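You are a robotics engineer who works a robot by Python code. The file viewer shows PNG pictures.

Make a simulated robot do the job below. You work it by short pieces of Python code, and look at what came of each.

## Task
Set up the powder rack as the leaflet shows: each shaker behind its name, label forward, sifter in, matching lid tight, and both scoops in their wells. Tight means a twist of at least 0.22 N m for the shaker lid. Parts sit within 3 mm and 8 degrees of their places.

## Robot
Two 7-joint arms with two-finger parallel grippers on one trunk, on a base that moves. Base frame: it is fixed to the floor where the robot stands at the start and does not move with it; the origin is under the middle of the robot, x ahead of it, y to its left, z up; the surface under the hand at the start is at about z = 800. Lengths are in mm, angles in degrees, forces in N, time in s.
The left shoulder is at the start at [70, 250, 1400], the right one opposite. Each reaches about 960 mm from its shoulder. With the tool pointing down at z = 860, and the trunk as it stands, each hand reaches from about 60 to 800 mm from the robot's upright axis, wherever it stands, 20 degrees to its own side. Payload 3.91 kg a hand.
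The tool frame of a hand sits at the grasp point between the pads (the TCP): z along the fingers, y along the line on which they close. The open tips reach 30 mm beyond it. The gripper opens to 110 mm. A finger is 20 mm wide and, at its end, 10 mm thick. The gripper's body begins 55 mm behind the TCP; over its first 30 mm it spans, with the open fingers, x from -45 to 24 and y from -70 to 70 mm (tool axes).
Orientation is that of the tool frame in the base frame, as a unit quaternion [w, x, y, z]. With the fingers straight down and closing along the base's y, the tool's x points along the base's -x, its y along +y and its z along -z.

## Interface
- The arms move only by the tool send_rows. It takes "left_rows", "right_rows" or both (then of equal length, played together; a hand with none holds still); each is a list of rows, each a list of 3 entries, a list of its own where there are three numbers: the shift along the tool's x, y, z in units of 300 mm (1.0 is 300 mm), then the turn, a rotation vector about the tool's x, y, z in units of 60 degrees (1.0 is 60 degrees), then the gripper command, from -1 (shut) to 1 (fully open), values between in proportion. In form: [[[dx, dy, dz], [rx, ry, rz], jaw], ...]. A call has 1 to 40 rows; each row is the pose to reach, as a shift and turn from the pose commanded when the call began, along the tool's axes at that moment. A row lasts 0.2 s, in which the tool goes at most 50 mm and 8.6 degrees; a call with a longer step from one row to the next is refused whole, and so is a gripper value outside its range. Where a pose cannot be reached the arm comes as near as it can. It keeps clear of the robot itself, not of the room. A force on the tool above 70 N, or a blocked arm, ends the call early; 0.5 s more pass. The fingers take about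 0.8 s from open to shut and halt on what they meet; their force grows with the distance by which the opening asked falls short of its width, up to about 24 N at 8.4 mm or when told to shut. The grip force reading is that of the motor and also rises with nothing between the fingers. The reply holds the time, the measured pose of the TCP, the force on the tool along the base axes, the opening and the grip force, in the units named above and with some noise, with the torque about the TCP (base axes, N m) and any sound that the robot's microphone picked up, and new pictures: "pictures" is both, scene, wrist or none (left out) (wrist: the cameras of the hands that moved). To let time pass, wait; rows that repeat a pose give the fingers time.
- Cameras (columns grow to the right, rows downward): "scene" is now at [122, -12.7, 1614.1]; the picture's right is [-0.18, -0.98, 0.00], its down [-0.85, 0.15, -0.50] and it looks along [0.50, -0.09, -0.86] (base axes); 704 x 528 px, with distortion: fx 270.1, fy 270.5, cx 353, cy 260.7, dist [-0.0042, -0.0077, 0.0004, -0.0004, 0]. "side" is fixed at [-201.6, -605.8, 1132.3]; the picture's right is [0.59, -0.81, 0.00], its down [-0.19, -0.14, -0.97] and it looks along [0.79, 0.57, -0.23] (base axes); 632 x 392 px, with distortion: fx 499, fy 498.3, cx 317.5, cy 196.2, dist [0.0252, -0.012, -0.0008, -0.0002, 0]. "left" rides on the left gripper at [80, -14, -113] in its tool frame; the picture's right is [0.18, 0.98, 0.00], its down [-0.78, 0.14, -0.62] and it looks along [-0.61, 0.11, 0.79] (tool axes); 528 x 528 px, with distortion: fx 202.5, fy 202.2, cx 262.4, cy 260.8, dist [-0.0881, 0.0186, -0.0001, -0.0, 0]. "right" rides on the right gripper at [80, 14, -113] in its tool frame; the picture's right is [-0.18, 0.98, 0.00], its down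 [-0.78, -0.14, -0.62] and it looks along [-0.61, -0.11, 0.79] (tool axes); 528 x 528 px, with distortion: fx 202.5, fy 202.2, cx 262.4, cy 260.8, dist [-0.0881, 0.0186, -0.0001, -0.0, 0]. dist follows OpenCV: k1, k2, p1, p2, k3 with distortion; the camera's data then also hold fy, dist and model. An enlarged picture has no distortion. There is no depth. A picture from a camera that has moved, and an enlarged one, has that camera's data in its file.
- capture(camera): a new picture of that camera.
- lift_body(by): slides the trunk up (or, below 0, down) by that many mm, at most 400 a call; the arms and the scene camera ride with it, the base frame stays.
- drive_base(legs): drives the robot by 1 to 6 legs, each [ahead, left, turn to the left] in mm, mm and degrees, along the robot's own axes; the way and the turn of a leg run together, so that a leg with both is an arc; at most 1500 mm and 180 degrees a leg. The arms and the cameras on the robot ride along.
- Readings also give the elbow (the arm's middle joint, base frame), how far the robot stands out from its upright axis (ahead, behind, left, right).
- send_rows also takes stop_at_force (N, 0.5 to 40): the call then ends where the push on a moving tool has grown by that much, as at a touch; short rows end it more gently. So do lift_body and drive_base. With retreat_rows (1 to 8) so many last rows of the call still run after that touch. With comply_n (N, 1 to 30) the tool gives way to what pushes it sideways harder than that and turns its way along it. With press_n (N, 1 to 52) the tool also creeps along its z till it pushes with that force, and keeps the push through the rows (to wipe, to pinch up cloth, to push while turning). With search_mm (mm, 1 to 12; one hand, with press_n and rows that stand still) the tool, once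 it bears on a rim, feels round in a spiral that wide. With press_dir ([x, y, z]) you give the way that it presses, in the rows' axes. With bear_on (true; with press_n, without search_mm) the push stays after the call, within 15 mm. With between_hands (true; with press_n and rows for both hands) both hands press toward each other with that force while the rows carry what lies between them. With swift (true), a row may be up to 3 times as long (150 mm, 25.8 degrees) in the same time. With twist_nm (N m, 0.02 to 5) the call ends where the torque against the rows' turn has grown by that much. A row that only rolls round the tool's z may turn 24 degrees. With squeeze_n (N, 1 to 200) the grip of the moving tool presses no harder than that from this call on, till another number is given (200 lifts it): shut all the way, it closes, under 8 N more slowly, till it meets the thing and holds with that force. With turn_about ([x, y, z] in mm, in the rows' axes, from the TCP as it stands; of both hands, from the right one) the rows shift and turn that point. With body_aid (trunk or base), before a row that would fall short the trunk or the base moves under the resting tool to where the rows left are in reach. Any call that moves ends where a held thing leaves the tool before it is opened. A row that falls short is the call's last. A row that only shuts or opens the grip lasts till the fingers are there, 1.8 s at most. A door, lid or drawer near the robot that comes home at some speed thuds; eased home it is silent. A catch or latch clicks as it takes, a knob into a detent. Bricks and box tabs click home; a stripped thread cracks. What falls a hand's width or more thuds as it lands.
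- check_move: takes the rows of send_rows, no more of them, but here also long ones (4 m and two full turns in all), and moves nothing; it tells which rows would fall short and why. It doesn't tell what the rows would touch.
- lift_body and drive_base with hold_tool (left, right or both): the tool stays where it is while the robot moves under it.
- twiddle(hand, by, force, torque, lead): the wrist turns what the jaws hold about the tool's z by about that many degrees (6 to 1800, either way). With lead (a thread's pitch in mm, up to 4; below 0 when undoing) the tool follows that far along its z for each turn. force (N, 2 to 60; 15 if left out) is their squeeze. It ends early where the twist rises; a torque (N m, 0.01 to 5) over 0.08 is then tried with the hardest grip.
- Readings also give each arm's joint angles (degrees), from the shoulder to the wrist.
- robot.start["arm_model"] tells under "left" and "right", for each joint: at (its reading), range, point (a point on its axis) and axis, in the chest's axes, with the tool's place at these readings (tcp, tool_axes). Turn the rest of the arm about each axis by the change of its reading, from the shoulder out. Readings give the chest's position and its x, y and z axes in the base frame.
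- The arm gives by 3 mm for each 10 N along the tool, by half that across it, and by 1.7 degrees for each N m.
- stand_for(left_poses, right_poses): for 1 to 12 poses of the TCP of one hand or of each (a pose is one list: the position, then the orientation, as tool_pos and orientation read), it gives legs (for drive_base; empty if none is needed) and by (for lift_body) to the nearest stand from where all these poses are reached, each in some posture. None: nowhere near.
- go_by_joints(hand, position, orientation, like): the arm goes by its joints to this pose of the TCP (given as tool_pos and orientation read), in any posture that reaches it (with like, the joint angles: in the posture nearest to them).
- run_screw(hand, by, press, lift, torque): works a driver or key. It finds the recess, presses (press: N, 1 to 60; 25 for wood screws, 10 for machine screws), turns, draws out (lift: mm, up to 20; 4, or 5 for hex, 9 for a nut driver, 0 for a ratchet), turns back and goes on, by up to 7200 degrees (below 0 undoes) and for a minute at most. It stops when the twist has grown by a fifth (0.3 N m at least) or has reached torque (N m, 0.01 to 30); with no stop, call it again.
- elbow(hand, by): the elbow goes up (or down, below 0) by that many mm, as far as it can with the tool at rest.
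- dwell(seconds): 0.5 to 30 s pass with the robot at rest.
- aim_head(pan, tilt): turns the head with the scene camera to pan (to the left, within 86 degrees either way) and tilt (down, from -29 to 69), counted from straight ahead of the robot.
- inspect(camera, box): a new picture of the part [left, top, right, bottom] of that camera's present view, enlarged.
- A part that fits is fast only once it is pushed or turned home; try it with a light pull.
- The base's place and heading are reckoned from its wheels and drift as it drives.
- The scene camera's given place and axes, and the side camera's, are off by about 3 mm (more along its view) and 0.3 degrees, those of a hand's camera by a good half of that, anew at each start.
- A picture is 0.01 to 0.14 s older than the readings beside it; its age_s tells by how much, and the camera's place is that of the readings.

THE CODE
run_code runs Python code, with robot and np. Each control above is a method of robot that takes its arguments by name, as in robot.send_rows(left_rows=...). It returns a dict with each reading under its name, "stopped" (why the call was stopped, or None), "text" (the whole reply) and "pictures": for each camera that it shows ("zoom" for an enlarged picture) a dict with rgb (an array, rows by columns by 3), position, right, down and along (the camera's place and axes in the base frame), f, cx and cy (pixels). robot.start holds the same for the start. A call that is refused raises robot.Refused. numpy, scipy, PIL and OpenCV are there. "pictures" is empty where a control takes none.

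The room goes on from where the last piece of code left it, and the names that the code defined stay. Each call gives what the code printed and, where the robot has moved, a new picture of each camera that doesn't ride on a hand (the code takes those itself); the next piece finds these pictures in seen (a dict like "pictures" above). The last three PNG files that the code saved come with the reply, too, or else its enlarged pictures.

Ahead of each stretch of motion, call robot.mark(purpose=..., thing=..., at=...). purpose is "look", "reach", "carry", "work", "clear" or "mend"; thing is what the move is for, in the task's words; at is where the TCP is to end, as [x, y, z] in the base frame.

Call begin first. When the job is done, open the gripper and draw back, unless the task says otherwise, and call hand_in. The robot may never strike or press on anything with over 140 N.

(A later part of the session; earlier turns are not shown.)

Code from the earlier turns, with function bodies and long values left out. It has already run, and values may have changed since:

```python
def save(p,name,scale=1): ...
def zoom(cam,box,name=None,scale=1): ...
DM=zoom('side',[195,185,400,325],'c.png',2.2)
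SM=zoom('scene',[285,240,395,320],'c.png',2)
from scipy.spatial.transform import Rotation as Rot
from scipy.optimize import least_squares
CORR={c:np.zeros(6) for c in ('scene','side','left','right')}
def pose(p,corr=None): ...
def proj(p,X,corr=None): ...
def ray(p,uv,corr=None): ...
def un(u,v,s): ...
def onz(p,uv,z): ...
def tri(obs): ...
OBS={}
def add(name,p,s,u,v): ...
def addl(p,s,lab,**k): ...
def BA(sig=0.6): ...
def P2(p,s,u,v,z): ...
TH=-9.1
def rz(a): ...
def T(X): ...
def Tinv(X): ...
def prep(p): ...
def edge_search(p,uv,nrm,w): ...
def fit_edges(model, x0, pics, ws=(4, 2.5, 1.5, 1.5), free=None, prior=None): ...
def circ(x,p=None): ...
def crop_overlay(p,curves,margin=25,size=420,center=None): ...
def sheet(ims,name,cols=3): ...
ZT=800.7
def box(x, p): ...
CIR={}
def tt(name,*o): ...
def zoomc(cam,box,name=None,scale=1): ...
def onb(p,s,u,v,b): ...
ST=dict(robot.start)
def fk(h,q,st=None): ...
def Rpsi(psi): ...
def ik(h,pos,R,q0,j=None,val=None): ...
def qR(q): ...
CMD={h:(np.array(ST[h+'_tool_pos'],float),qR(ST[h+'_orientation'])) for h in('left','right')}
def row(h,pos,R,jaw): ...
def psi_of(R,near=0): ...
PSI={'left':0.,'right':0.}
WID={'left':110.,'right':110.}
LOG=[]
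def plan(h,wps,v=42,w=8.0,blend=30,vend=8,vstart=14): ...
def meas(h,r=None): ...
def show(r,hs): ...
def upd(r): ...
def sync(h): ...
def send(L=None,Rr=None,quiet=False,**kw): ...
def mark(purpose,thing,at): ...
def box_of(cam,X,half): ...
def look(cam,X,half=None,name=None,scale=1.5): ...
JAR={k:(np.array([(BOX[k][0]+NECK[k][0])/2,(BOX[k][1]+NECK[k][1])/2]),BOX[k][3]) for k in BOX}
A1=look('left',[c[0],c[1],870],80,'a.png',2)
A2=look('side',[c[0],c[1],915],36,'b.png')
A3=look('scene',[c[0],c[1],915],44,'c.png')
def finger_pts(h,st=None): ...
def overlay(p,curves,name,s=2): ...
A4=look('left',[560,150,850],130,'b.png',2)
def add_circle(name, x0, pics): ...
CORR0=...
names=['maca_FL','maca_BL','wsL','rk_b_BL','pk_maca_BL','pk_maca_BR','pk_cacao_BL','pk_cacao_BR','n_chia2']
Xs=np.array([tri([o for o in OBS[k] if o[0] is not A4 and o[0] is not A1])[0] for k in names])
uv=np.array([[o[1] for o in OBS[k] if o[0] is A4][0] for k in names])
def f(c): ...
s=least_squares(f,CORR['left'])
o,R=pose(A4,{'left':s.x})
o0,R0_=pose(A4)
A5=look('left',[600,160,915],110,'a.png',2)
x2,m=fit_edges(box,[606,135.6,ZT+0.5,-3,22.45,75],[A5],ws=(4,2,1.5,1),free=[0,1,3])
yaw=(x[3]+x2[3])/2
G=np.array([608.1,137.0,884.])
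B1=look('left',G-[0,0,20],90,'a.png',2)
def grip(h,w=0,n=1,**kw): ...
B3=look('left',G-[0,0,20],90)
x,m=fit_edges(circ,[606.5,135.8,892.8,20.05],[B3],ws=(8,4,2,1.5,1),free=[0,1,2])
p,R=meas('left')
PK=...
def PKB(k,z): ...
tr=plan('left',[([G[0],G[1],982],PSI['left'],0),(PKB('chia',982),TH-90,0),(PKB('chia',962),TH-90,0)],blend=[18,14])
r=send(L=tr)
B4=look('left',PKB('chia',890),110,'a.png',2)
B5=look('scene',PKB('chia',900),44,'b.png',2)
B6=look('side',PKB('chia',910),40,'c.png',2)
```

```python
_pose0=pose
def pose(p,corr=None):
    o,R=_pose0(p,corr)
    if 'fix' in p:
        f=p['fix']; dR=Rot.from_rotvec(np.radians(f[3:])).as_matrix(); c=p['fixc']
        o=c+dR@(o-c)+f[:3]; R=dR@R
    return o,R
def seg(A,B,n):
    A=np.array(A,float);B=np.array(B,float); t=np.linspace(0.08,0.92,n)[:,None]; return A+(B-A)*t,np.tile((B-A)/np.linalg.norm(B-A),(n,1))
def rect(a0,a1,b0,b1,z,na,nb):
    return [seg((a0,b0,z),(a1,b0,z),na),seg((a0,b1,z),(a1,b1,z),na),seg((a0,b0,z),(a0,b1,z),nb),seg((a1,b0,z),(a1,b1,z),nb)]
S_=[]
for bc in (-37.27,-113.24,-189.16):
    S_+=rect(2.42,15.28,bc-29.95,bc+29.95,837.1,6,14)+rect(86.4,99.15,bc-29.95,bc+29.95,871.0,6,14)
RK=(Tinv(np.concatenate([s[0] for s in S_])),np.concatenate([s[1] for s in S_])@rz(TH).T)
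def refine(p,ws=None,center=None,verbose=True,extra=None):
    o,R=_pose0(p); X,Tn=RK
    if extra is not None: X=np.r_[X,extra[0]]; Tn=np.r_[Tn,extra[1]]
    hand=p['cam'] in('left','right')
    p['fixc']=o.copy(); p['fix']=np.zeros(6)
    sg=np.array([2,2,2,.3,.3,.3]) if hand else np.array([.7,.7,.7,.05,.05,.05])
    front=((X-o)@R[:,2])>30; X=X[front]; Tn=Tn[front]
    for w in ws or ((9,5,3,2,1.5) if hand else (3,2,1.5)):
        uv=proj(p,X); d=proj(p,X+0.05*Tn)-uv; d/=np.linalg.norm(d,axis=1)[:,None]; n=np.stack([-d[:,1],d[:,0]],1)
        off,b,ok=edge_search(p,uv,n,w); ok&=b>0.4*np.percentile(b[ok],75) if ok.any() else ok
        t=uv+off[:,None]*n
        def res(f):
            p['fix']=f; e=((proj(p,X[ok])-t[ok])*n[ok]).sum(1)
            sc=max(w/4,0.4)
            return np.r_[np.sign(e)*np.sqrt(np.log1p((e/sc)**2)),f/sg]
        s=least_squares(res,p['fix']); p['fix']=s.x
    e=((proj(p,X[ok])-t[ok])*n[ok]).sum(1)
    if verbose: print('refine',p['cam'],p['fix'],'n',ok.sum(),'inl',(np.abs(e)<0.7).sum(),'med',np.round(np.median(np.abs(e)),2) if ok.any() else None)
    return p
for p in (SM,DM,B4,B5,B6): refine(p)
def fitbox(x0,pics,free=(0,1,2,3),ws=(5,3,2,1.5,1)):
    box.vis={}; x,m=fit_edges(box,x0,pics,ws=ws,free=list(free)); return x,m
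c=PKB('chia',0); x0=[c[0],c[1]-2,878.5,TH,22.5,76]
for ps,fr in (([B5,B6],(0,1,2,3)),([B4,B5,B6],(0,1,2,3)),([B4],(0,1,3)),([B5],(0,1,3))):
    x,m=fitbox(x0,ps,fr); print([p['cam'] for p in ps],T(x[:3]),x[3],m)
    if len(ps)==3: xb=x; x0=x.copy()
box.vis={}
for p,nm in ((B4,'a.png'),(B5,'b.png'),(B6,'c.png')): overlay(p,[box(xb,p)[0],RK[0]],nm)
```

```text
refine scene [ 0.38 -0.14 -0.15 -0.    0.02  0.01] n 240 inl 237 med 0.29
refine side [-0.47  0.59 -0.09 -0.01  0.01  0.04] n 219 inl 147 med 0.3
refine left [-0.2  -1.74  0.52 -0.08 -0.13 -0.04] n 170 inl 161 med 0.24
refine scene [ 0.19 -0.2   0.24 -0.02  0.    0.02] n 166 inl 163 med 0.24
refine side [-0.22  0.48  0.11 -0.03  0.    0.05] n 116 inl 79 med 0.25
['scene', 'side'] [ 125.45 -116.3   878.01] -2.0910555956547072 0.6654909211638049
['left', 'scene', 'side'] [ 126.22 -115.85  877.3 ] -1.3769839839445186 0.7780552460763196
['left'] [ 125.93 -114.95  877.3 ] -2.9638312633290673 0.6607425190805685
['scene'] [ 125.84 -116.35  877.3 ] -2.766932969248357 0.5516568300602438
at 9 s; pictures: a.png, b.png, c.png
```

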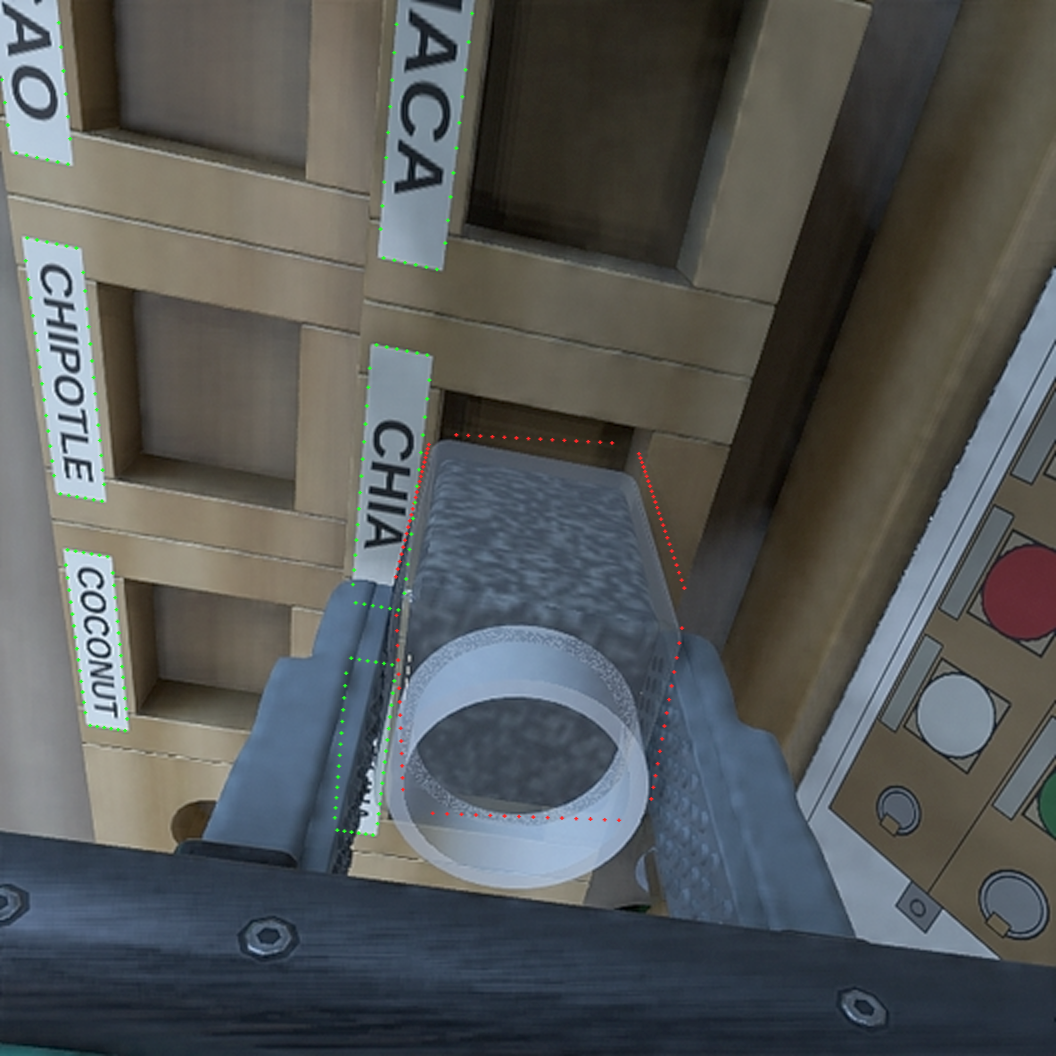

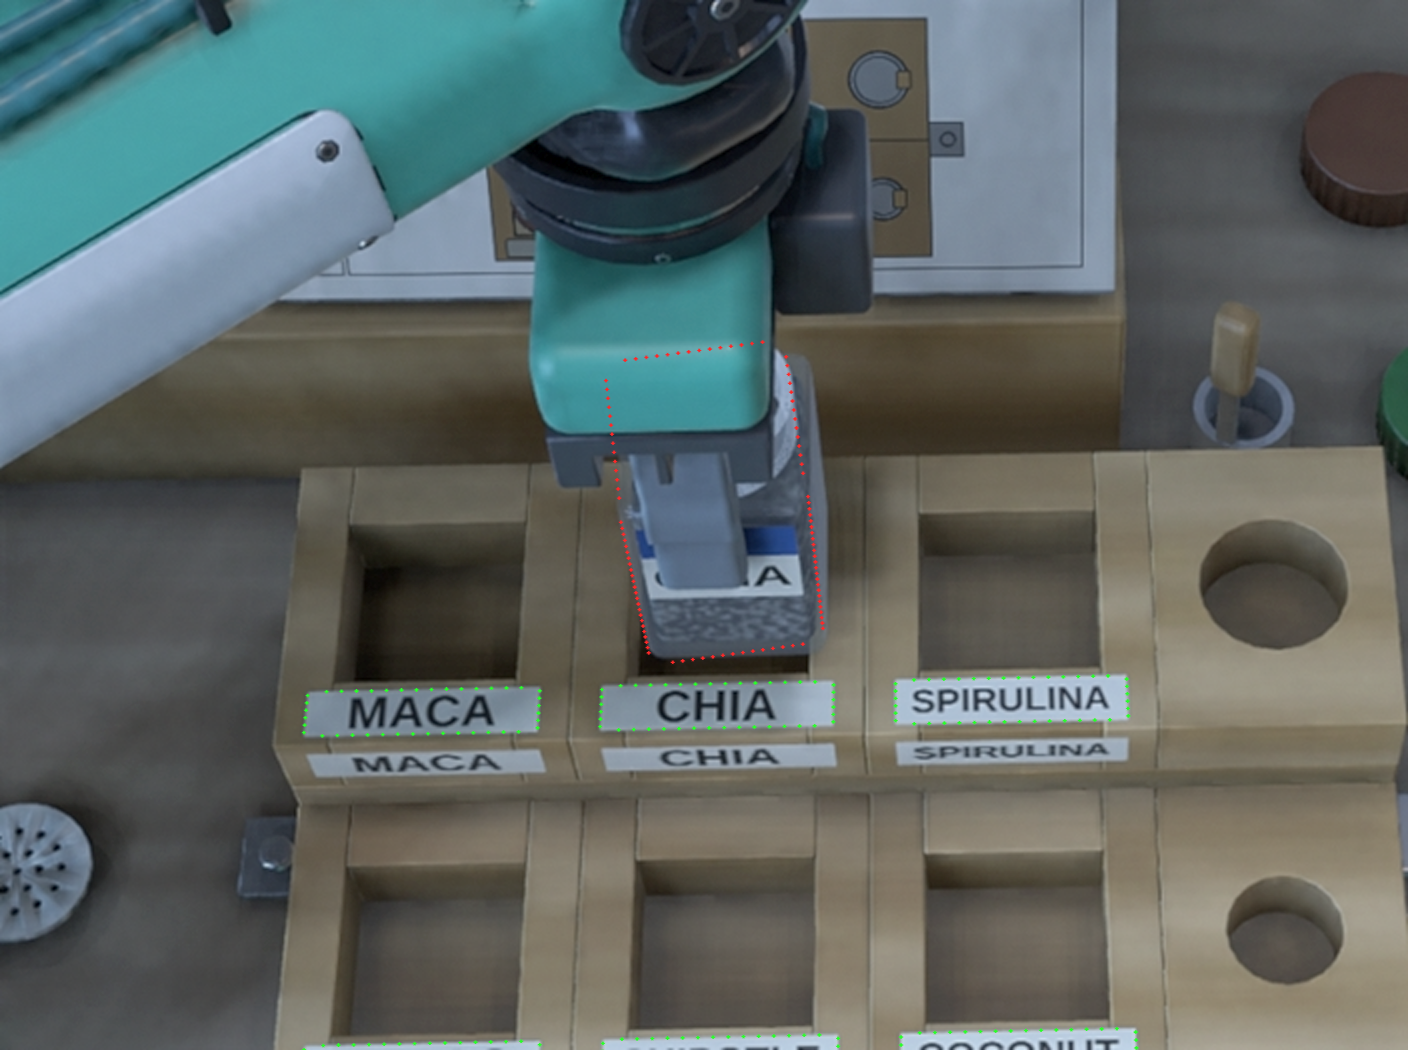

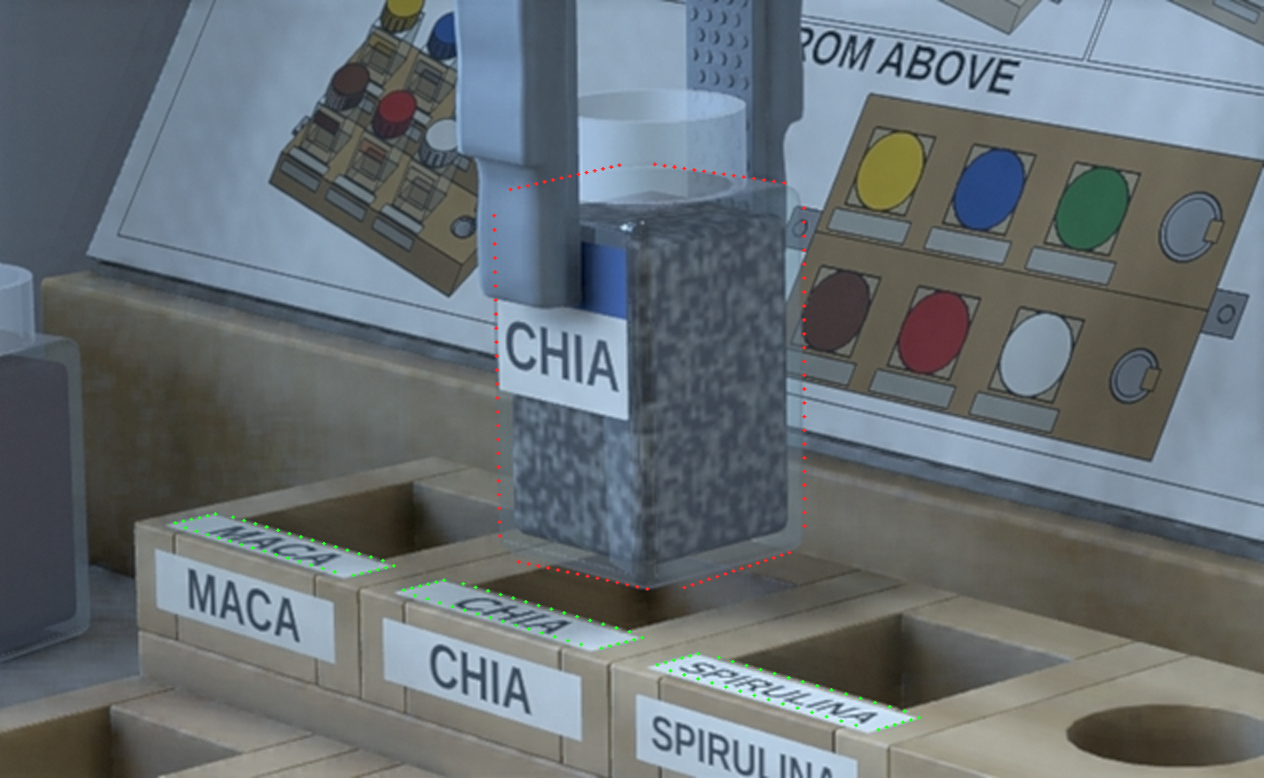

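```python
c=Tinv([125.6,-116.8,878.3]); x0=[*c,TH,22.5,76]
for ps,fr in (([B5,B6],(0,1,2)),([B4,B5,B6],(0,1,2)),([B4],(0,1)),([B5],(0,1))):
    x,m=fitbox(x0,ps,fr,ws=(3,2,1.5,1)); print([p['cam'] for p in ps],T(x[:3]),x[3],m)
    if len(ps)==3: xb=x; x0=x.copy()
xn,m=fit_edges(circ,[xb[0],xb[1],xb[2]+92,20.05],[B4,B6],ws=(4,2,1.5,1),free=[0,1,2]); print('neck',T(xn[:3]),m)
box.vis={}
sheet([crop_overlay(p,[box(xb,p)[0],circ(xn)[0][::2]],15,600) for p in (B4,B5,B6)],'a.png')
```

```text
['scene', 'side'] [ 124.75 -116.89  878.34] -9.1 0.6690972287677178
['left', 'scene', 'side'] [ 124.46 -117.11  878.44] -9.1 0.6737222835706961
['left'] [ 123.27 -117.25  878.44] -9.1 0.7577413532525262
['scene'] [ 124.64 -118.95  878.44] -9.1 0.5288363277066719
neck [ 124.04 -119.2   970.58] 0.3456052864088186
at 9 s; pictures: a.png
```

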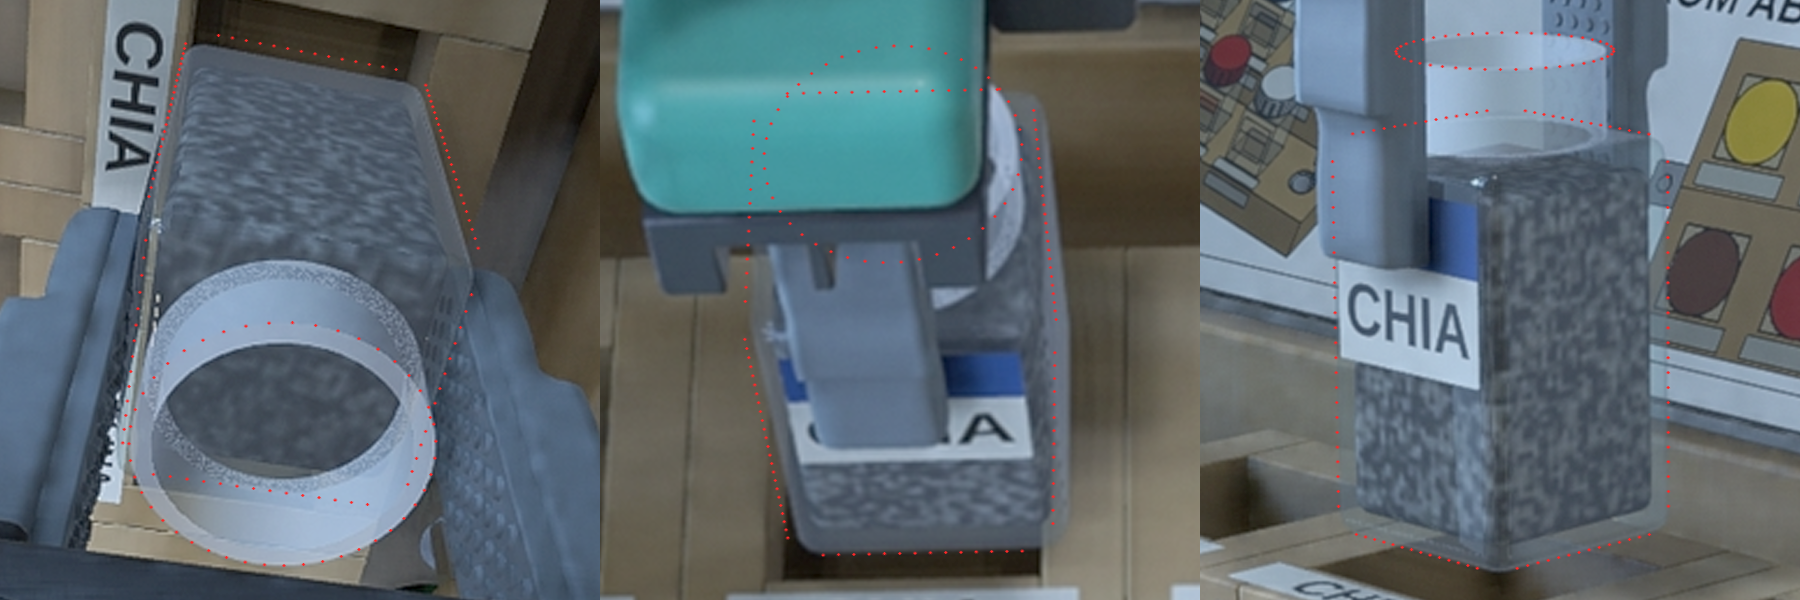

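```python
x0=[xn[0],xn[1],xn[2]-92,TH,22.5,76]
for ps,fr in (([B5,B6],(0,1,2)),([B4,B5,B6],(0,1,2,3)),([B4],(0,1)),([B5],(0,1))):
    x,m=fitbox(x0,ps,fr,ws=(2,1.5,1)); print([p['cam'] for p in ps],T(x[:3]),x[3],m)
    if len(ps)==3: xb=x
box.vis={}
sheet([crop_overlay(p,[box(xb,p)[0],circ(xn)[0][::2]],15,600) for p in (B4,B5,B6)],'a.png')
```

```text
['scene', 'side'] [ 123.48 -119.06  879.24] -9.1 0.6275061523999823
['left', 'scene', 'side'] [ 123.82 -118.97  879.26] -9.49135637848749 0.571915488711533
['left'] [ 124.12 -119.17  878.58] -9.1 0.4468508578952081
['scene'] [ 124.56 -118.96  878.58] -9.1 0.5248900294259181
at 9 s; pictures: a.png
```

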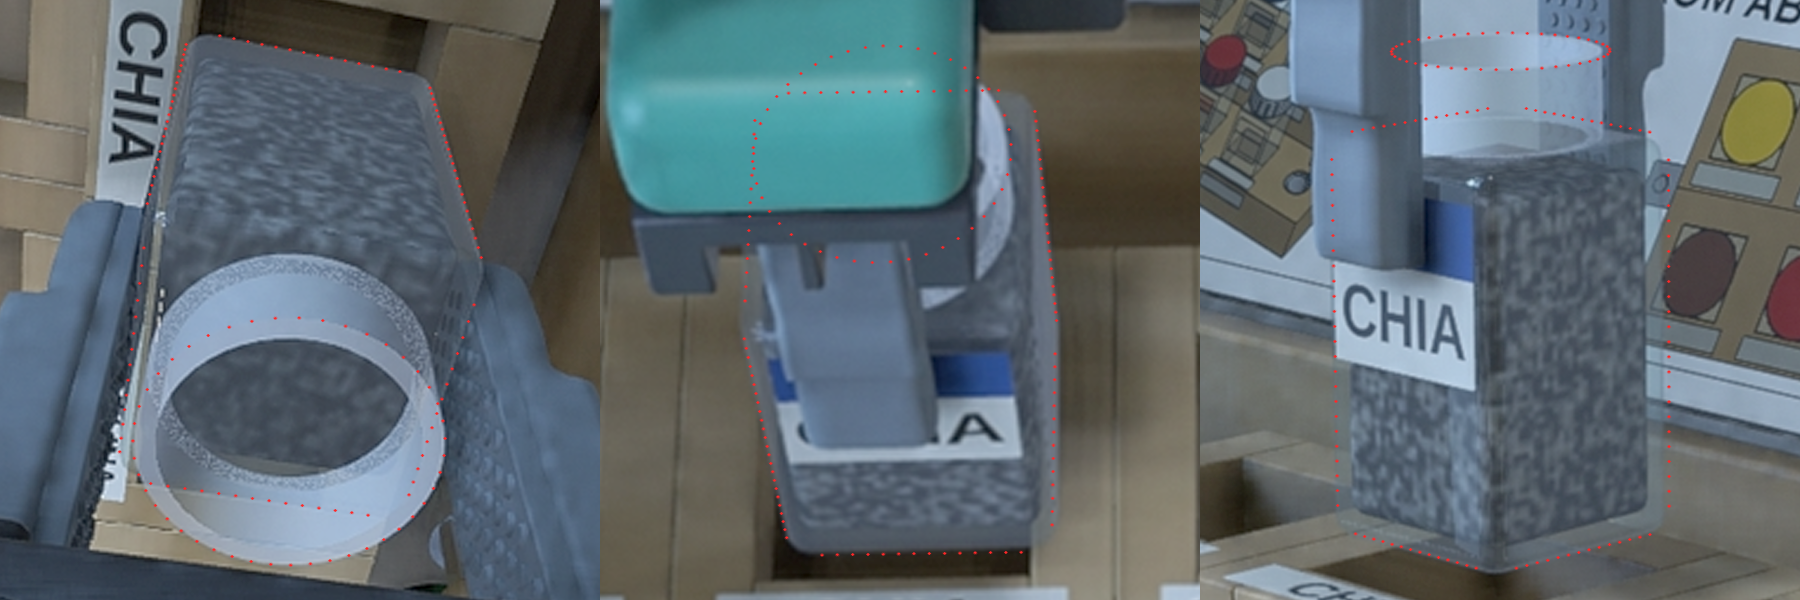

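```python
def dT(da,db,dz=0): return rz(TH)@np.array([da,db,dz],float)
p0=CMD['left'][0]; tgt=p0+dT(1.5,5.8,-4)
r=send(L=[(p0+dT(1.0,4,-1.5),PSI['left'],0),(tgt,PSI['left'],0)])
def held_jar(h,k,zb,guess=(0,0),name='a.png',cams=None):
    c=Tinv([PK[k][0]+guess[0],PK[k][1]+guess[1],zb])
    ph=refine(look(h,c+[0,0,20],110)); ps=refine(look('scene',c+[0,0,20],44)); pd=refine(look('side',c+[0,0,35],40))
    xn,m=fit_edges(circ,[c[0],c[1],zb+92,20.05],[ph],ws=(12,8,4,2,1.5,1),free=[0,1]); print('neck (hand cam)',T(xn[:3])-[*PK[k],0],m)
    x0=[xn[0],xn[1],zb,TH,22.5,76]
    for pp in (ph,ps):
        x,m=fitbox(x0,[pp],(0,1),ws=(2,1.5,1)); print(pp['cam'],T(x[:3])-[*PK[k],0],m)
    box.vis={}
    sheet([crop_overlay(p,[box(x0,p)[0],circ(xn)[0][::2]],25,600) for p in (ph,ps,pd)],name)
    return ph,ps,pd,xn
_=held_jar('left','chia',874.6)
```

```text
left pos [545.   -4.7 961.5] T [ 125.88 -106.97  961.5 ] err [-1.12  0.72  3.5 ] rot err [-0.34 -0.14  0.18] psi -99.1 w 45.6 grip 23.4 F [0.5, 0.2, -1.6] M [-0.01, -0.05, 0.0]
   q [48.0, 13.1, -70.1, 86.3, 48.6, -93.6, -34.6] elbowT [-101.98  189.53 1142.7 ]
t 9.8 stopped: None {"left joints allow a turn about the tool's z of": [150.0, -200.0]} [6.2, -1.1, 1399.3] [0.4, -3.0, -0.0]
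refine left [-1.75 -1.57  0.03 -0.13 -0.14 -0.01] n 172 inl 159 med 0.26
refine scene [ 0.09 -0.04  0.22 -0.    0.01  0.01] n 178 inl 171 med 0.27
refine side [-0.28  0.47  0.08 -0.03  0.    0.06] n 116 inl 79 med 0.26
neck (hand cam) [  1.    -2.92 966.6 ] 0.9397277580650829
left [  1.14  -3.49 874.6 ] 0.6336727566161746
scene [  1.16  -2.05 874.6 ] 0.33243001452720106
at 10 s; pictures: scene, side, a.png
```

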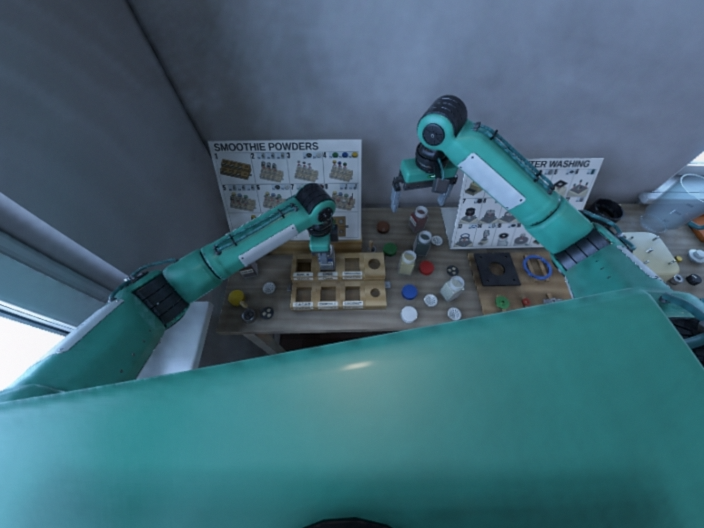

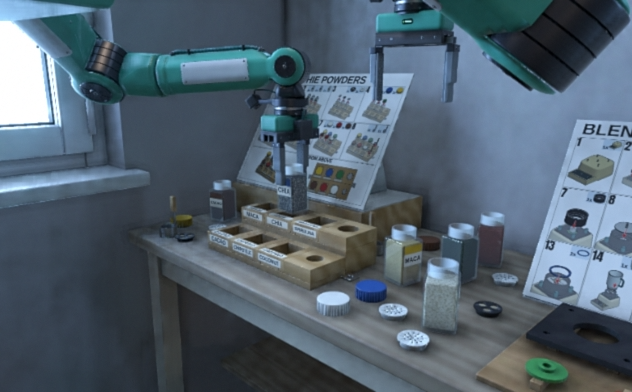

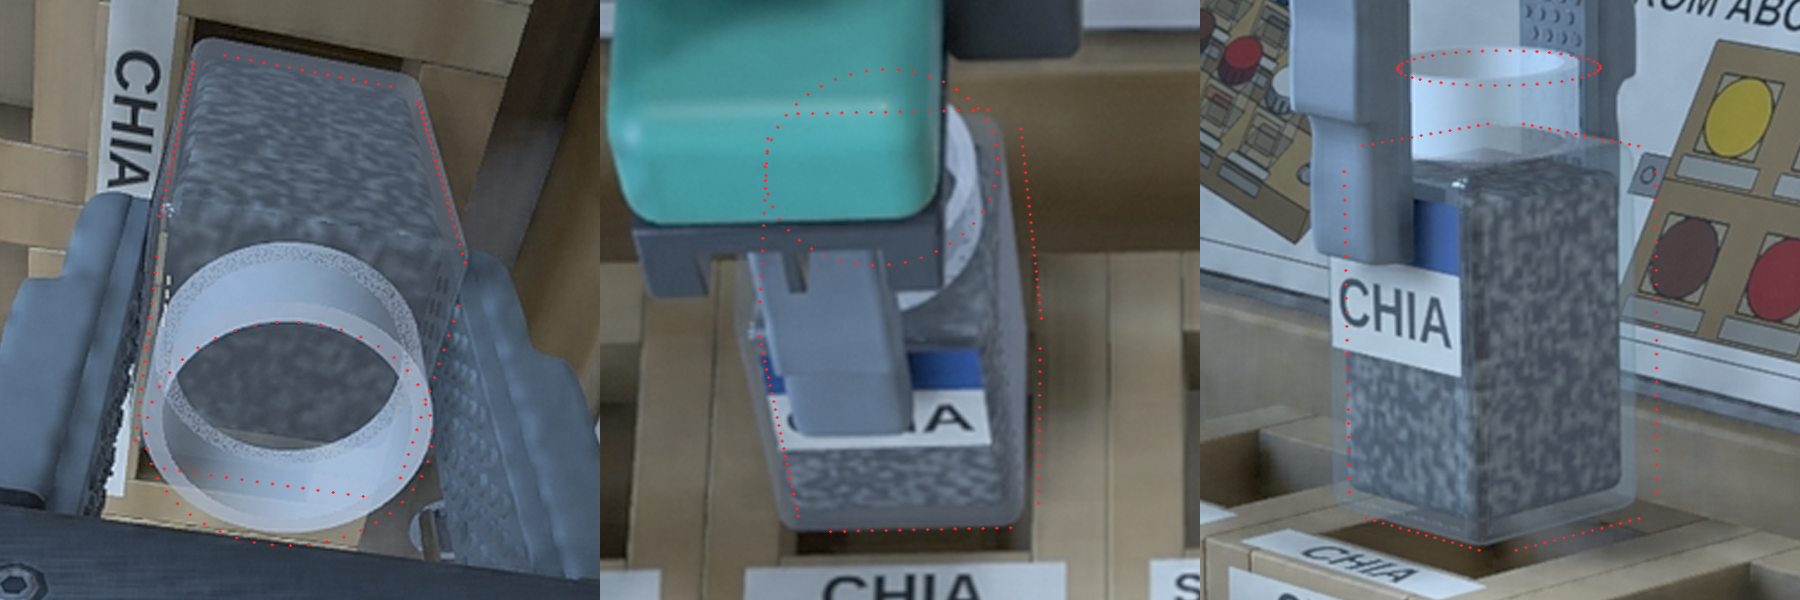

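```python
def to_cam(p,X): o,R=pose(p); return (np.asarray(X)-o)@R
def from_cam(p,Y): o,R=pose(p); return np.asarray(Y)@R.T+o
HB=to_cam(B4,Tinv([124.1,-119.1,878.6])); HN=to_cam(B4,Tinv([124.05,-119.2,970.6]))
ph,ps,pd,_x=_
print(T(from_cam(ph,HB))-[*PK['chia'],0],T(from_cam(ph,HN))-[*PK['chia'],0],ph['position'])
ph2=refine(look('left',PKB('chia',895),110)); print(ph2['position'],T(from_cam(ph2,HB))-[*PK['chia'],0])
xb=from_cam(ph2,HB)
for pp in ([ps],[ps,pd]):
    x,m=fitbox([*xb,TH,22.5,76],pp,(0,1) if len(pp)==1 else (0,1,2),ws=(2,1.5,1)); print(T(x[:3])-[*PK['chia'],0],m)
for l in LOG: print(l['time_s'],l['left_tool_pos'],l['left_joint angles'])
```

```text
[  0.16   0.29 875.24] [  0.08   0.33 967.24] [ 543.6   75.2 1074.6]
refine left [-1.75 -1.57  0.02 -0.13 -0.14 -0.01] n 172 inl 160 med 0.26
[ 543.6   75.2 1074.6] [  0.16   0.29 875.24]
[  0.64   0.4  875.24] 0.5384737389545728
[ -0.52   0.28 876.02] 0.6382738555486356
2.4 [597.4, 163.5, 941.7] [35.3, 21.9, -44.8, 85.4, 38.9, -97.2, 36.0]
4.0 [606.5, 136.7, 885.1] [34.7, 17.1, -47.2, 76.1, 35.5, -90.5, 34.8]
5.1 [606.8, 136.4, 885.1] [34.8, 17.1, -47.3, 75.9, 35.6, -90.6, 34.5]
9.1 [542.9, -12.1, 962.6] [48.1, 12.6, -70.1, 86.5, 48.6, -94.1, -34.0]
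9.8 [545.0, -4.7, 961.5] [48.0, 13.1, -70.1, 86.3, 48.6, -93.6, -34.6]
at 10 s; pictures: 062_zoom.png
```

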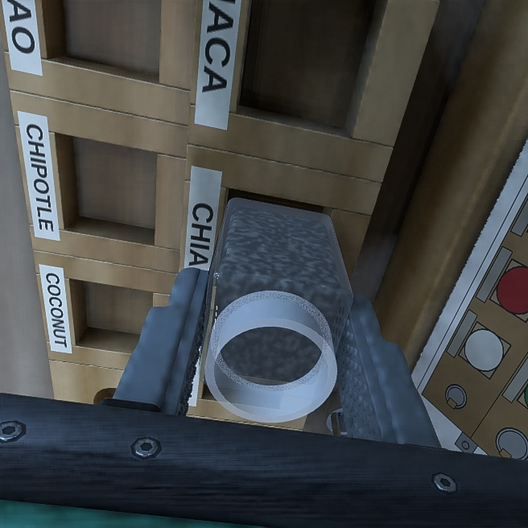

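```python
def down(h,dz,step=5,dxy=(0,0),hold=1,**kw):
    p0=CMD[h][0]; n=max(1,int(np.ceil(abs(dz)/step))); d=dT(*dxy)
    t=[(p0+d*min(1,(i+1)/min(2,n))+[0,0,-dz*(i+1)/n],PSI[h],WID[h]) for i in range(n)]
    t+=[t[-1]]*hold
    return send(**{('L' if h=='left' else 'Rr'):t},**kw)
r=down('left',28.5,dxy=(-0.1,-0.3),stop_at_force=12)
ph=refine(look('left',PKB('chia',895),110,'a.png')); print(T(from_cam(ph,HB))-[*PK['chia'],0])
pd=look('side',PKB('chia',900),40,'b.png')
```

```text
left pos [544.6  -7.6 932.6] T [ 125.95 -109.89  932.6 ] err [-1.37 -1.9   3.1 ] rot err [-0.16  0.01  0.34] psi -99.1 w 45.6 grip 24.1 F [0.0, 0.0, 1.2] M [0.03, 0.05, -0.02]
   q [46.4, 12.6, -71.1, 83.3, 47.1, -90.6, -35.7] elbowT [-106.33  181.94 1132.  ]
t 11.4 stopped: None {"left joints allow a turn about the tool's z of": [150.0, -200.0]} [5.8, -1.3, 1399.4] [0.4, -3.0, -0.0]
refine left [-1.46 -1.32 -0.22 -0.13  0.07 -0.04] n 129 inl 123 med 0.26
[ -0.96  -0.33 845.8 ]
at 11 s; pictures: scene, side, a.png, b.png
```

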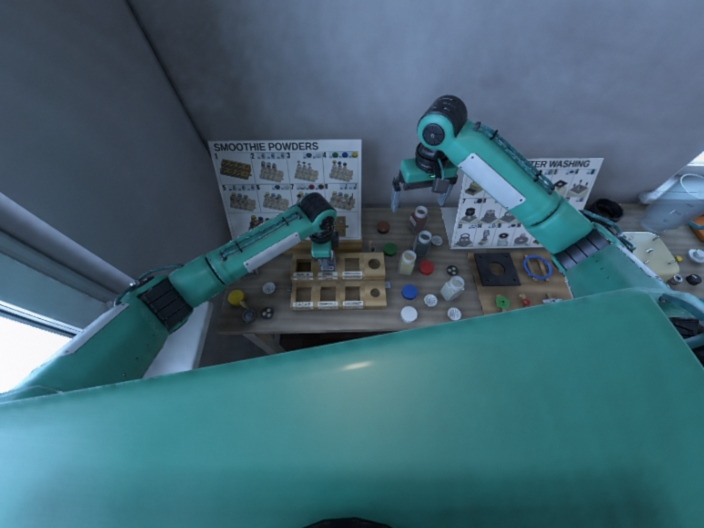

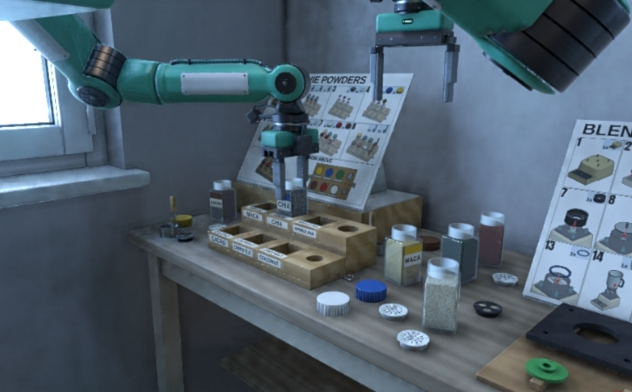

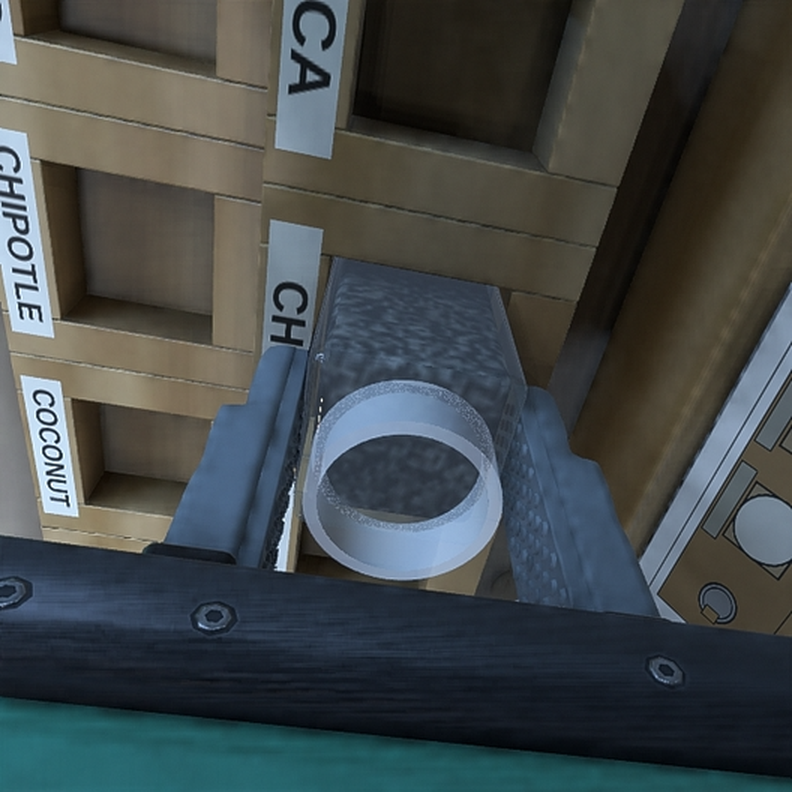

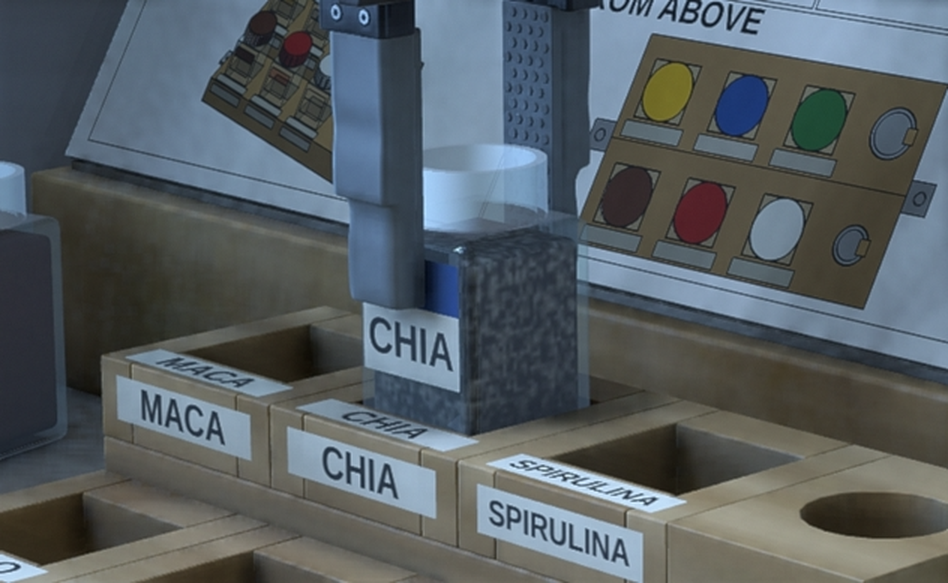

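```python
def simulate(h,tr,q0,W=None):
    q=np.array(q0,float); out=[]; W=np.ones(7) if W is None else np.array(W)
    for pos,psi,wd in tr:
        for it in range(6):
            p,R,pts,ax=fk(h,q)
            J=np.r_[np.cross(ax,p-pts).T,300*ax.T]
            e=np.r_[pos-p,300*Rot.from_matrix(Rpsi(psi)@R.T).as_rotvec()]
            q=q+np.degrees(W*(J.T@np.linalg.solve((J*W)@J.T+1e-3*np.eye(6),e)))
        out.append((q.copy(),fk(h,q)[2][3]))
    return out
def line(p0,a0,p1,a1,n=15): return [(np.array(p0)+(np.array(p1)-p0)*t,a0+(a1-a0)*t,0) for t in np.linspace(0,1,n)]
q=robot.start['left_joint angles']; prev=(np.array(robot.start['left_tool_pos']),0)
for l in LOG:
    cur=(np.array(l['left_tool_pos']),psi_of(qR(l['left_orientation'])))
    s=simulate('left',line(*prev,*cur),q); print(s[-1][0],T(s[-1][1]),'actual',l['left_joint angles'],T(l['left_elbow']))
    q=l['left_joint angles']; prev=cur
for nm,X in (('bsL hover',Tinv([-7,76,900])),('bsL',Tinv([-7,76,836])),('wsL',Tinv([78,81,836])),('yellow',Tinv([46,179,834])),('cacao',Tinv([143,153,884]))):
    s=simulate('left',line(*prev,X,-99),q); print(nm,s[-1][0],T(s[-1][1]))
```

```text
[ 32.69  18.74 -39.4   84.5   34.05 -99.66  32.29] [-184.09  218.77 1086.02] actual [35.3, 21.9, -44.8, 85.4, 38.9, -97.2, 36.0] [-175.85  237.85 1101.3 ]
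[ 35.19  16.84 -47.55  74.73  35.82 -90.02  34.36] [-167.58  206.48 1091.31] actual [34.7, 17.1, -47.2, 76.1, 35.5, -90.5, 34.8] [-173.02  210.05 1089.4 ]
[ 35.14  16.7  -47.36  74.64  35.65 -90.08  33.9 ] [-167.57  205.61 1090.94] actual [34.8, 17.1, -47.3, 75.9, 35.6, -90.6, 34.5] [-171.13  209.64 1092.1 ]
[ 47.87  12.02 -69.8   85.32  48.26 -94.04 -34.74] [ -99.04  180.21 1139.93] actual [48.1, 12.6, -70.1, 86.5, 48.6, -94.1, -34.0] [-102.65  184.86 1141.4 ]
[ 48.11  12.97 -70.06  85.57  48.8  -93.55 -35.05] [ -99.87  186.64 1141.86] actual [48.0, 13.1, -70.1, 86.3, 48.6, -93.6, -34.6] [-101.98  189.53 1142.7 ]
[ 46.66  12.1  -71.2   82.36  47.31 -90.44 -35.95] [-104.9   179.68 1133.46] actual [46.4, 12.6, -71.1, 83.3, 47.1, -90.6, -35.7] [-106.33  181.94 1132.  ]
bsL hover [ 34.67  42.82 -69.93 107.72  47.09 -82.47 -38.47] [-245.95  352.24 1152.08]
bsL [ 32.04  39.92 -72.44  99.2   43.79 -75.49 -40.64] [-248.8   335.59 1132.79]
wsL [ 37.91  32.96 -70.25  85.39  48.33 -75.56 -48.87] [-199.51  302.73 1131.25]
yellow [ 35.07  44.13 -68.16  88.32  52.23 -70.57 -55.82] [-248.38  359.07 1158.76]
cacao [ 44.23  34.71 -65.89  77.92  55.26 -77.93 -60.08] [-176.92  317.43 1162.64]
at 11 s; pictures: none, as the robot has not moved
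```

```python
def swivel(h,q0,by):
    q=np.array(q0,float); p0,R0,pts,_=fk(h,q); z1=pts[3][2]+by
    for it in range(400):
        p,R,pts,ax=fk(h,q); J=np.r_[np.cross(ax,p-pts).T,300*ax.T]
        n=np.linalg.svd(J)[2][-1]; Je=np.cross(ax[:3],pts[3]-pts[:3])[:,2]@n[:3]
        e=np.r_[p0-p,300*Rot.from_matrix(R0@R.T).as_rotvec()]
        dz=z1-pts[3][2]
        if abs(dz)<0.5 or abs(Je)<5: break
        q=q+np.degrees(np.linalg.pinv(J)@e+n*np.clip(dz/Je,-0.02,0.02))
    return q
def runseq(h,q,prev,seq):
    for nm,X,a in seq:
        s=simulate(h,line(*prev,Tinv(X),a),q); q=s[-1][0]; prev=(Tinv(X),a)
        print('  ',nm,q.round(0),'elbow',T(s[-1][1]).round(0),'maxb',round(max(T(e)[1] for _,e in s)))
    return q
seq=[('up',[125,-110,985],-99),('bsL',[-7,76,900],-99),('bsL',[-7,76,836],-99),('chia top',[125,-113,985],-99),('wsL',[78,81,836],-99),('maca top',[125,-37,985],-99),('yellow',[46,179,834],-9),('maca top',[125,-37,985],90),('turned',[125,-37,960],-180),('cacao',[143,153,884],3),('cacao pk',[42,-37,900],-9),('scoop',[0,129,900],-9)]
for by in (-50,-75):
    q=swivel('left',ST['left_joint angles'],by); print(by,q,T(fk('left',q)[2][3]))
    runseq('left',q,(CMD['left'][0],PSI['left']),seq)
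```

```text
-50 [ 35.68   7.2  -54.89  83.3   32.75 -98.82 -45.53] [-149.11  140.77 1082.55]
   up [  38.    7.  -53.   88.   35. -105.  -44.] elbow [-135.  141. 1094.] maxb 141
   bsL [ 19.  35. -48. 108.  37. -93. -50.] elbow [-299.  304. 1087.] maxb 304
   bsL [ 17.  33. -50.  99.  34. -85. -53.] elbow [-305.  290. 1075.] maxb 304
   chia top [  38.    6.  -53.   88.   34. -106.  -44.] elbow [-136.  137. 1092.] maxb 290
   wsL [ 25.  27. -49.  85.  36. -85. -59.] elbow [-243.  259. 1076.] maxb 259
   maca top [  37.   15.  -50.   92.   38. -105.  -48.] elbow [-154.  193. 1095.] maxb 259
   yellow [ 11.  23. -21.  88.  25. -91.   9.] elbow [-321.  230. 1038.] maxb 232
   maca top [  19.  -17.  -11.   92.  -13. -114.  100.] elbow [-222.  -24. 1045.] maxb 230
   turned [  48.   21.  -69.   89.   51.  -92. -120.] elbow [-120.  241. 1151.] maxb 241
   cacao [ 26.  19. -26.  78.  27. -94.  23.] elbow [-222.  215. 1063.] maxb 250
   cacao pk [  16.   11.  -39.   98.   19. -103.   32.] elbow [-271.  150. 1024.] maxb 215
   scoop [  8.  28. -27. 106.  29. -99.  22.] elbow [-344.  260. 1050.] maxb 260
-75 [  29.22    1.71  -44.19   83.3    21.57 -102.99  -53.79] [-177.07   99.93 1057.55]
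   up [  32.    1.  -43.   88.   23. -110.  -53.] elbow [-162.   98. 1067.] maxb 99
   bsL [ 10.  27. -35. 108.  28. -99. -60.] elbow [-331.  251. 1047.] maxb 251
   bsL [  9.  26. -36.  99.  26. -91. -62.] elbow [-339.  240. 1041.] maxb 251
   chia top [  31.    0.  -43.   88.   22. -110.  -53.] elbow [-163.   93. 1066.] maxb 240
   wsL [ 19.  20. -36.  85.  27. -90. -67.] elbow [-267.  216. 1046.] maxb 216
   maca top [  30.    8.  -39.   92.   26. -110.  -57.] elbow [-177.  147. 1065.] maxb 216
   yellow [  8.  11.  -6.  88.  12. -95.  -3.] elbow [-324.  154. 1013.] maxb 164
   maca top [  18.  -29.    2.   92.  -29. -109.   88.] elbow [-225.  -99. 1072.] maxb 154
   turned [  40.   18.  -57.   89.   42.  -98. -126.] elbow [-146.  213. 1111.] maxb 213
   cacao [ 22.   6.  -9.  78.   9. -99.  10.] elbow [-225.  137. 1038.] maxb 213
   cacao pk [   8.   -2.  -24.   98.    1. -106.   15.] elbow [-306.   58. 1007.] maxb 137
   scoop [   2.   12.  -10.  106.   13. -106.    5.] elbow [-361.  153. 1009.] maxb 153
at 11 s; pictures: none, as the robot has not moved
```

```python
def release(h,w,dz,extra=(),**kw):
    p0=CMD[h][0]; t=[(p0,PSI[h],w)]*2
    w0=WID[h]; WID[h]=w
    t+=plan(h,[(p0+[0,0,dz],PSI[h],w)]+list(extra),**kw); WID[h]=w0
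    return t
mark('clear','CHIA shaker',CMD['left'][0]+[0,0,50])
r=send(L=release('left',60,50))
r=robot.elbow(hand='left',by=-85); upd(r); show(r,['left'])
print(r['text'][:300])
```

```text
left pos [544.4  -5.5 980.9] T [ 125.42 -107.85  980.9 ] err [-1.57  0.2   1.4 ] rot err [ 0.07 -0.09 -0.14] psi -99.1 w 60.8 grip 0.1 F [-0.7, -0.1, -0.4] M [0.05, -0.02, -0.02]
   q [49.0, 13.3, -69.1, 88.3, 49.6, -96.1, -34.2] elbowT [ -96.16  191.17 1147.3 ]
t 13.8 stopped: None {"left joints allow a turn about the tool's z of": [150.0, -200.0]} [6.0, -1.3, 1399.3] [0.4, -3.0, -0.0]
left pos [544.7  -6.4 982.5] T [ 125.85 -108.69  982.5 ] err [-1.27 -0.7   3.  ] rot err [-0.15  0.17 -0.14] psi -99.1 w 60.8 grip 0.1 F [-0.1, -1.4, -1.4] M [0.03, 0.03, 0.02]
   q [30.8, 0.9, -42.1, 88.3, 22.3, -110.0, -53.7] elbowT [-166.76   94.48 1066.4 ]
t 15.0 stopped: None {} [4.5, -2.0, 1400.0] [0.4, -3.0, -0.0]
time_s: 15.0
left_tool_pos: [544.7, -6.4, 982.5]
left_orientation: [0.0, 0.762, 0.648, -0.002]
left_wrist_force: [-0.1, -1.4, -1.4]
left_wrist_torque: [0.03, 0.03, 0.02]
left_width: 60.8
left_grip_force: 0.1
left_joint angles: [30.8, 0.9, -42.1, 88.3, 22.3, -110.0, -53.7]
left_elbow: [287.9, 240.5,
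at 15 s; pictures: scene, side
```

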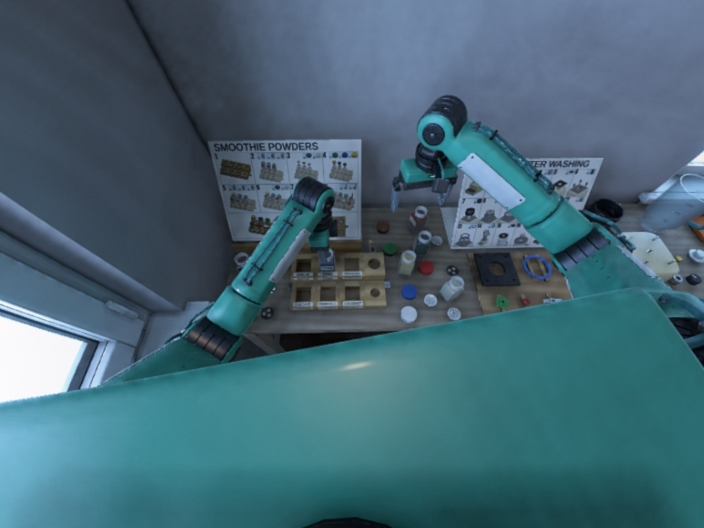

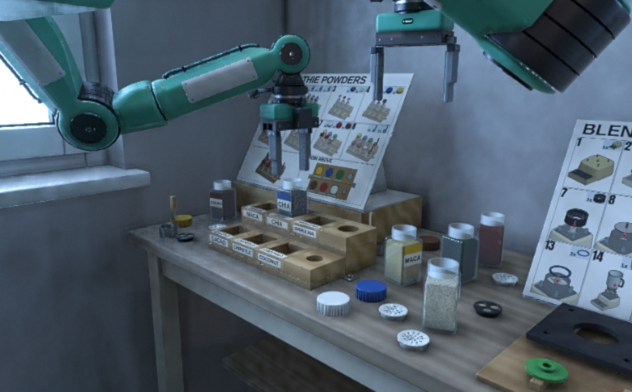

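```python
c,yaw=JAR['maca']; yaw=-19.3
bs=CIR['bsL'][:2]
tl=plan('left',[(Tinv([40,20,965]),TH-90,56),([*bs,885],TH-90,54)],blend=50)
trr=plan('right',[([*c,975],yaw+90,66),([*c,940],yaw+90,64)])
for h,t in (('left',tl),('right',trr)):
    s=simulate(h,t,ST[h+'_joint angles']); print(h,len(t),s[-1][0],T(s[-1][1]),max(T(e)[1] for _,e in s))
mark('reach','MACA shaker',[*c,884])
r=send(L=tl,Rr=trr)
def pre_jar(h,k,name='a.png'):
    c,yaw=JAR[k]; ph=look(h,[*c,870],90); ps=look('scene',[*c,860],44)
    xn,m=fit_edges(circ,[*c,892.7,20.05],[ph],ws=(12,8,4,2,1.5,1),free=[0,1]); print('neck hand',xn,m,'was',c,yaw)
    xb,m=fitbox([*xn[:2],ZT+.3,yaw,22.5,75.5],[ph],(0,1,3),ws=(3,2,1.5,1)); print('box hand',xb,m)
    xs,m=fit_edges(circ,[*c,892.7,20.05],[ps],ws=(3,2,1.5,1),free=[0,1]); print('neck scene',xs,m)
    p,R=meas(h); print('in tool (reported)',R.T@(xn[:3]-p))
    box.vis={}
    sheet([crop_overlay(ph,[box(xb,ph)[0],circ(xn)[0][::2]],60,700),crop_overlay(ps,[circ(xs)[0][::2]],90,700)],name,2)
    return ph,xn,xb
_=pre_jar('right','maca')
```

```text
left 10 [  9.12  25.72 -33.82 105.51  26.71 -97.74 -61.87] [-336.2   241.66 1042.97] 241.65785502595898
right 13 [ 35.89  44.78 -58.2  100.66  53.16 -86.24 -24.24] [ -82.26 -662.91 1166.3 ] -634.5390451027174
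left pos [442.8 196.5 887.7] T [ -6.85  75.54 887.7 ] err [-0.27 -0.03  2.7 ] rot err [-0.15  0.17  0.02] psi -99.1 w 54.6 grip 0.1 F [0.4, 0.2, 1.0] M [0.05, -0.04, -0.01]
   q [8.9, 26.1, -33.8, 106.5, 27.0, -98.2, -61.4] elbowT [-340.58  243.87 1038.4 ]
right pos [ 516.  -263.9  940.9] T [ 138.24 -367.49  940.9 ] err [-0.93  0.9   0.9 ] rot err [-0.03 -0.16 -0.08] psi 70.7 w 64.2 grip 0.0 F [0.3, 0.3, 0.5] M [0.0, 0.04, 0.0]
   q [40.5, 47.0, -65.0, 102.0, 55.7, -83.2, -21.0] elbowT [ -68.04 -670.43 1190.6 ]
t 18.8 stopped: None {"left joints allow a turn about the tool's z of": [140.0, -140.0], "right joints allow a turn about the tool's z of": [250.0, -160.0]} [3.5, -0.3, 1398.6] [0.4, -3.0, -0.0]
neck hand [ 516.78 -263.83  892.7    20.05] 0.30285069006732035 was [ 516.93 -264.8 ] -18.748130473748265
box hand [ 516.85 -264.13  801.    -20.93   22.5    75.5 ] 0.4285991519051113
neck scene [ 517.19 -264.64  892.7    20.05] 0.28922883749844797
in tool (reported) [-0.3  -0.58 48.2 ]
at 19 s; pictures: scene, side, a.png
```

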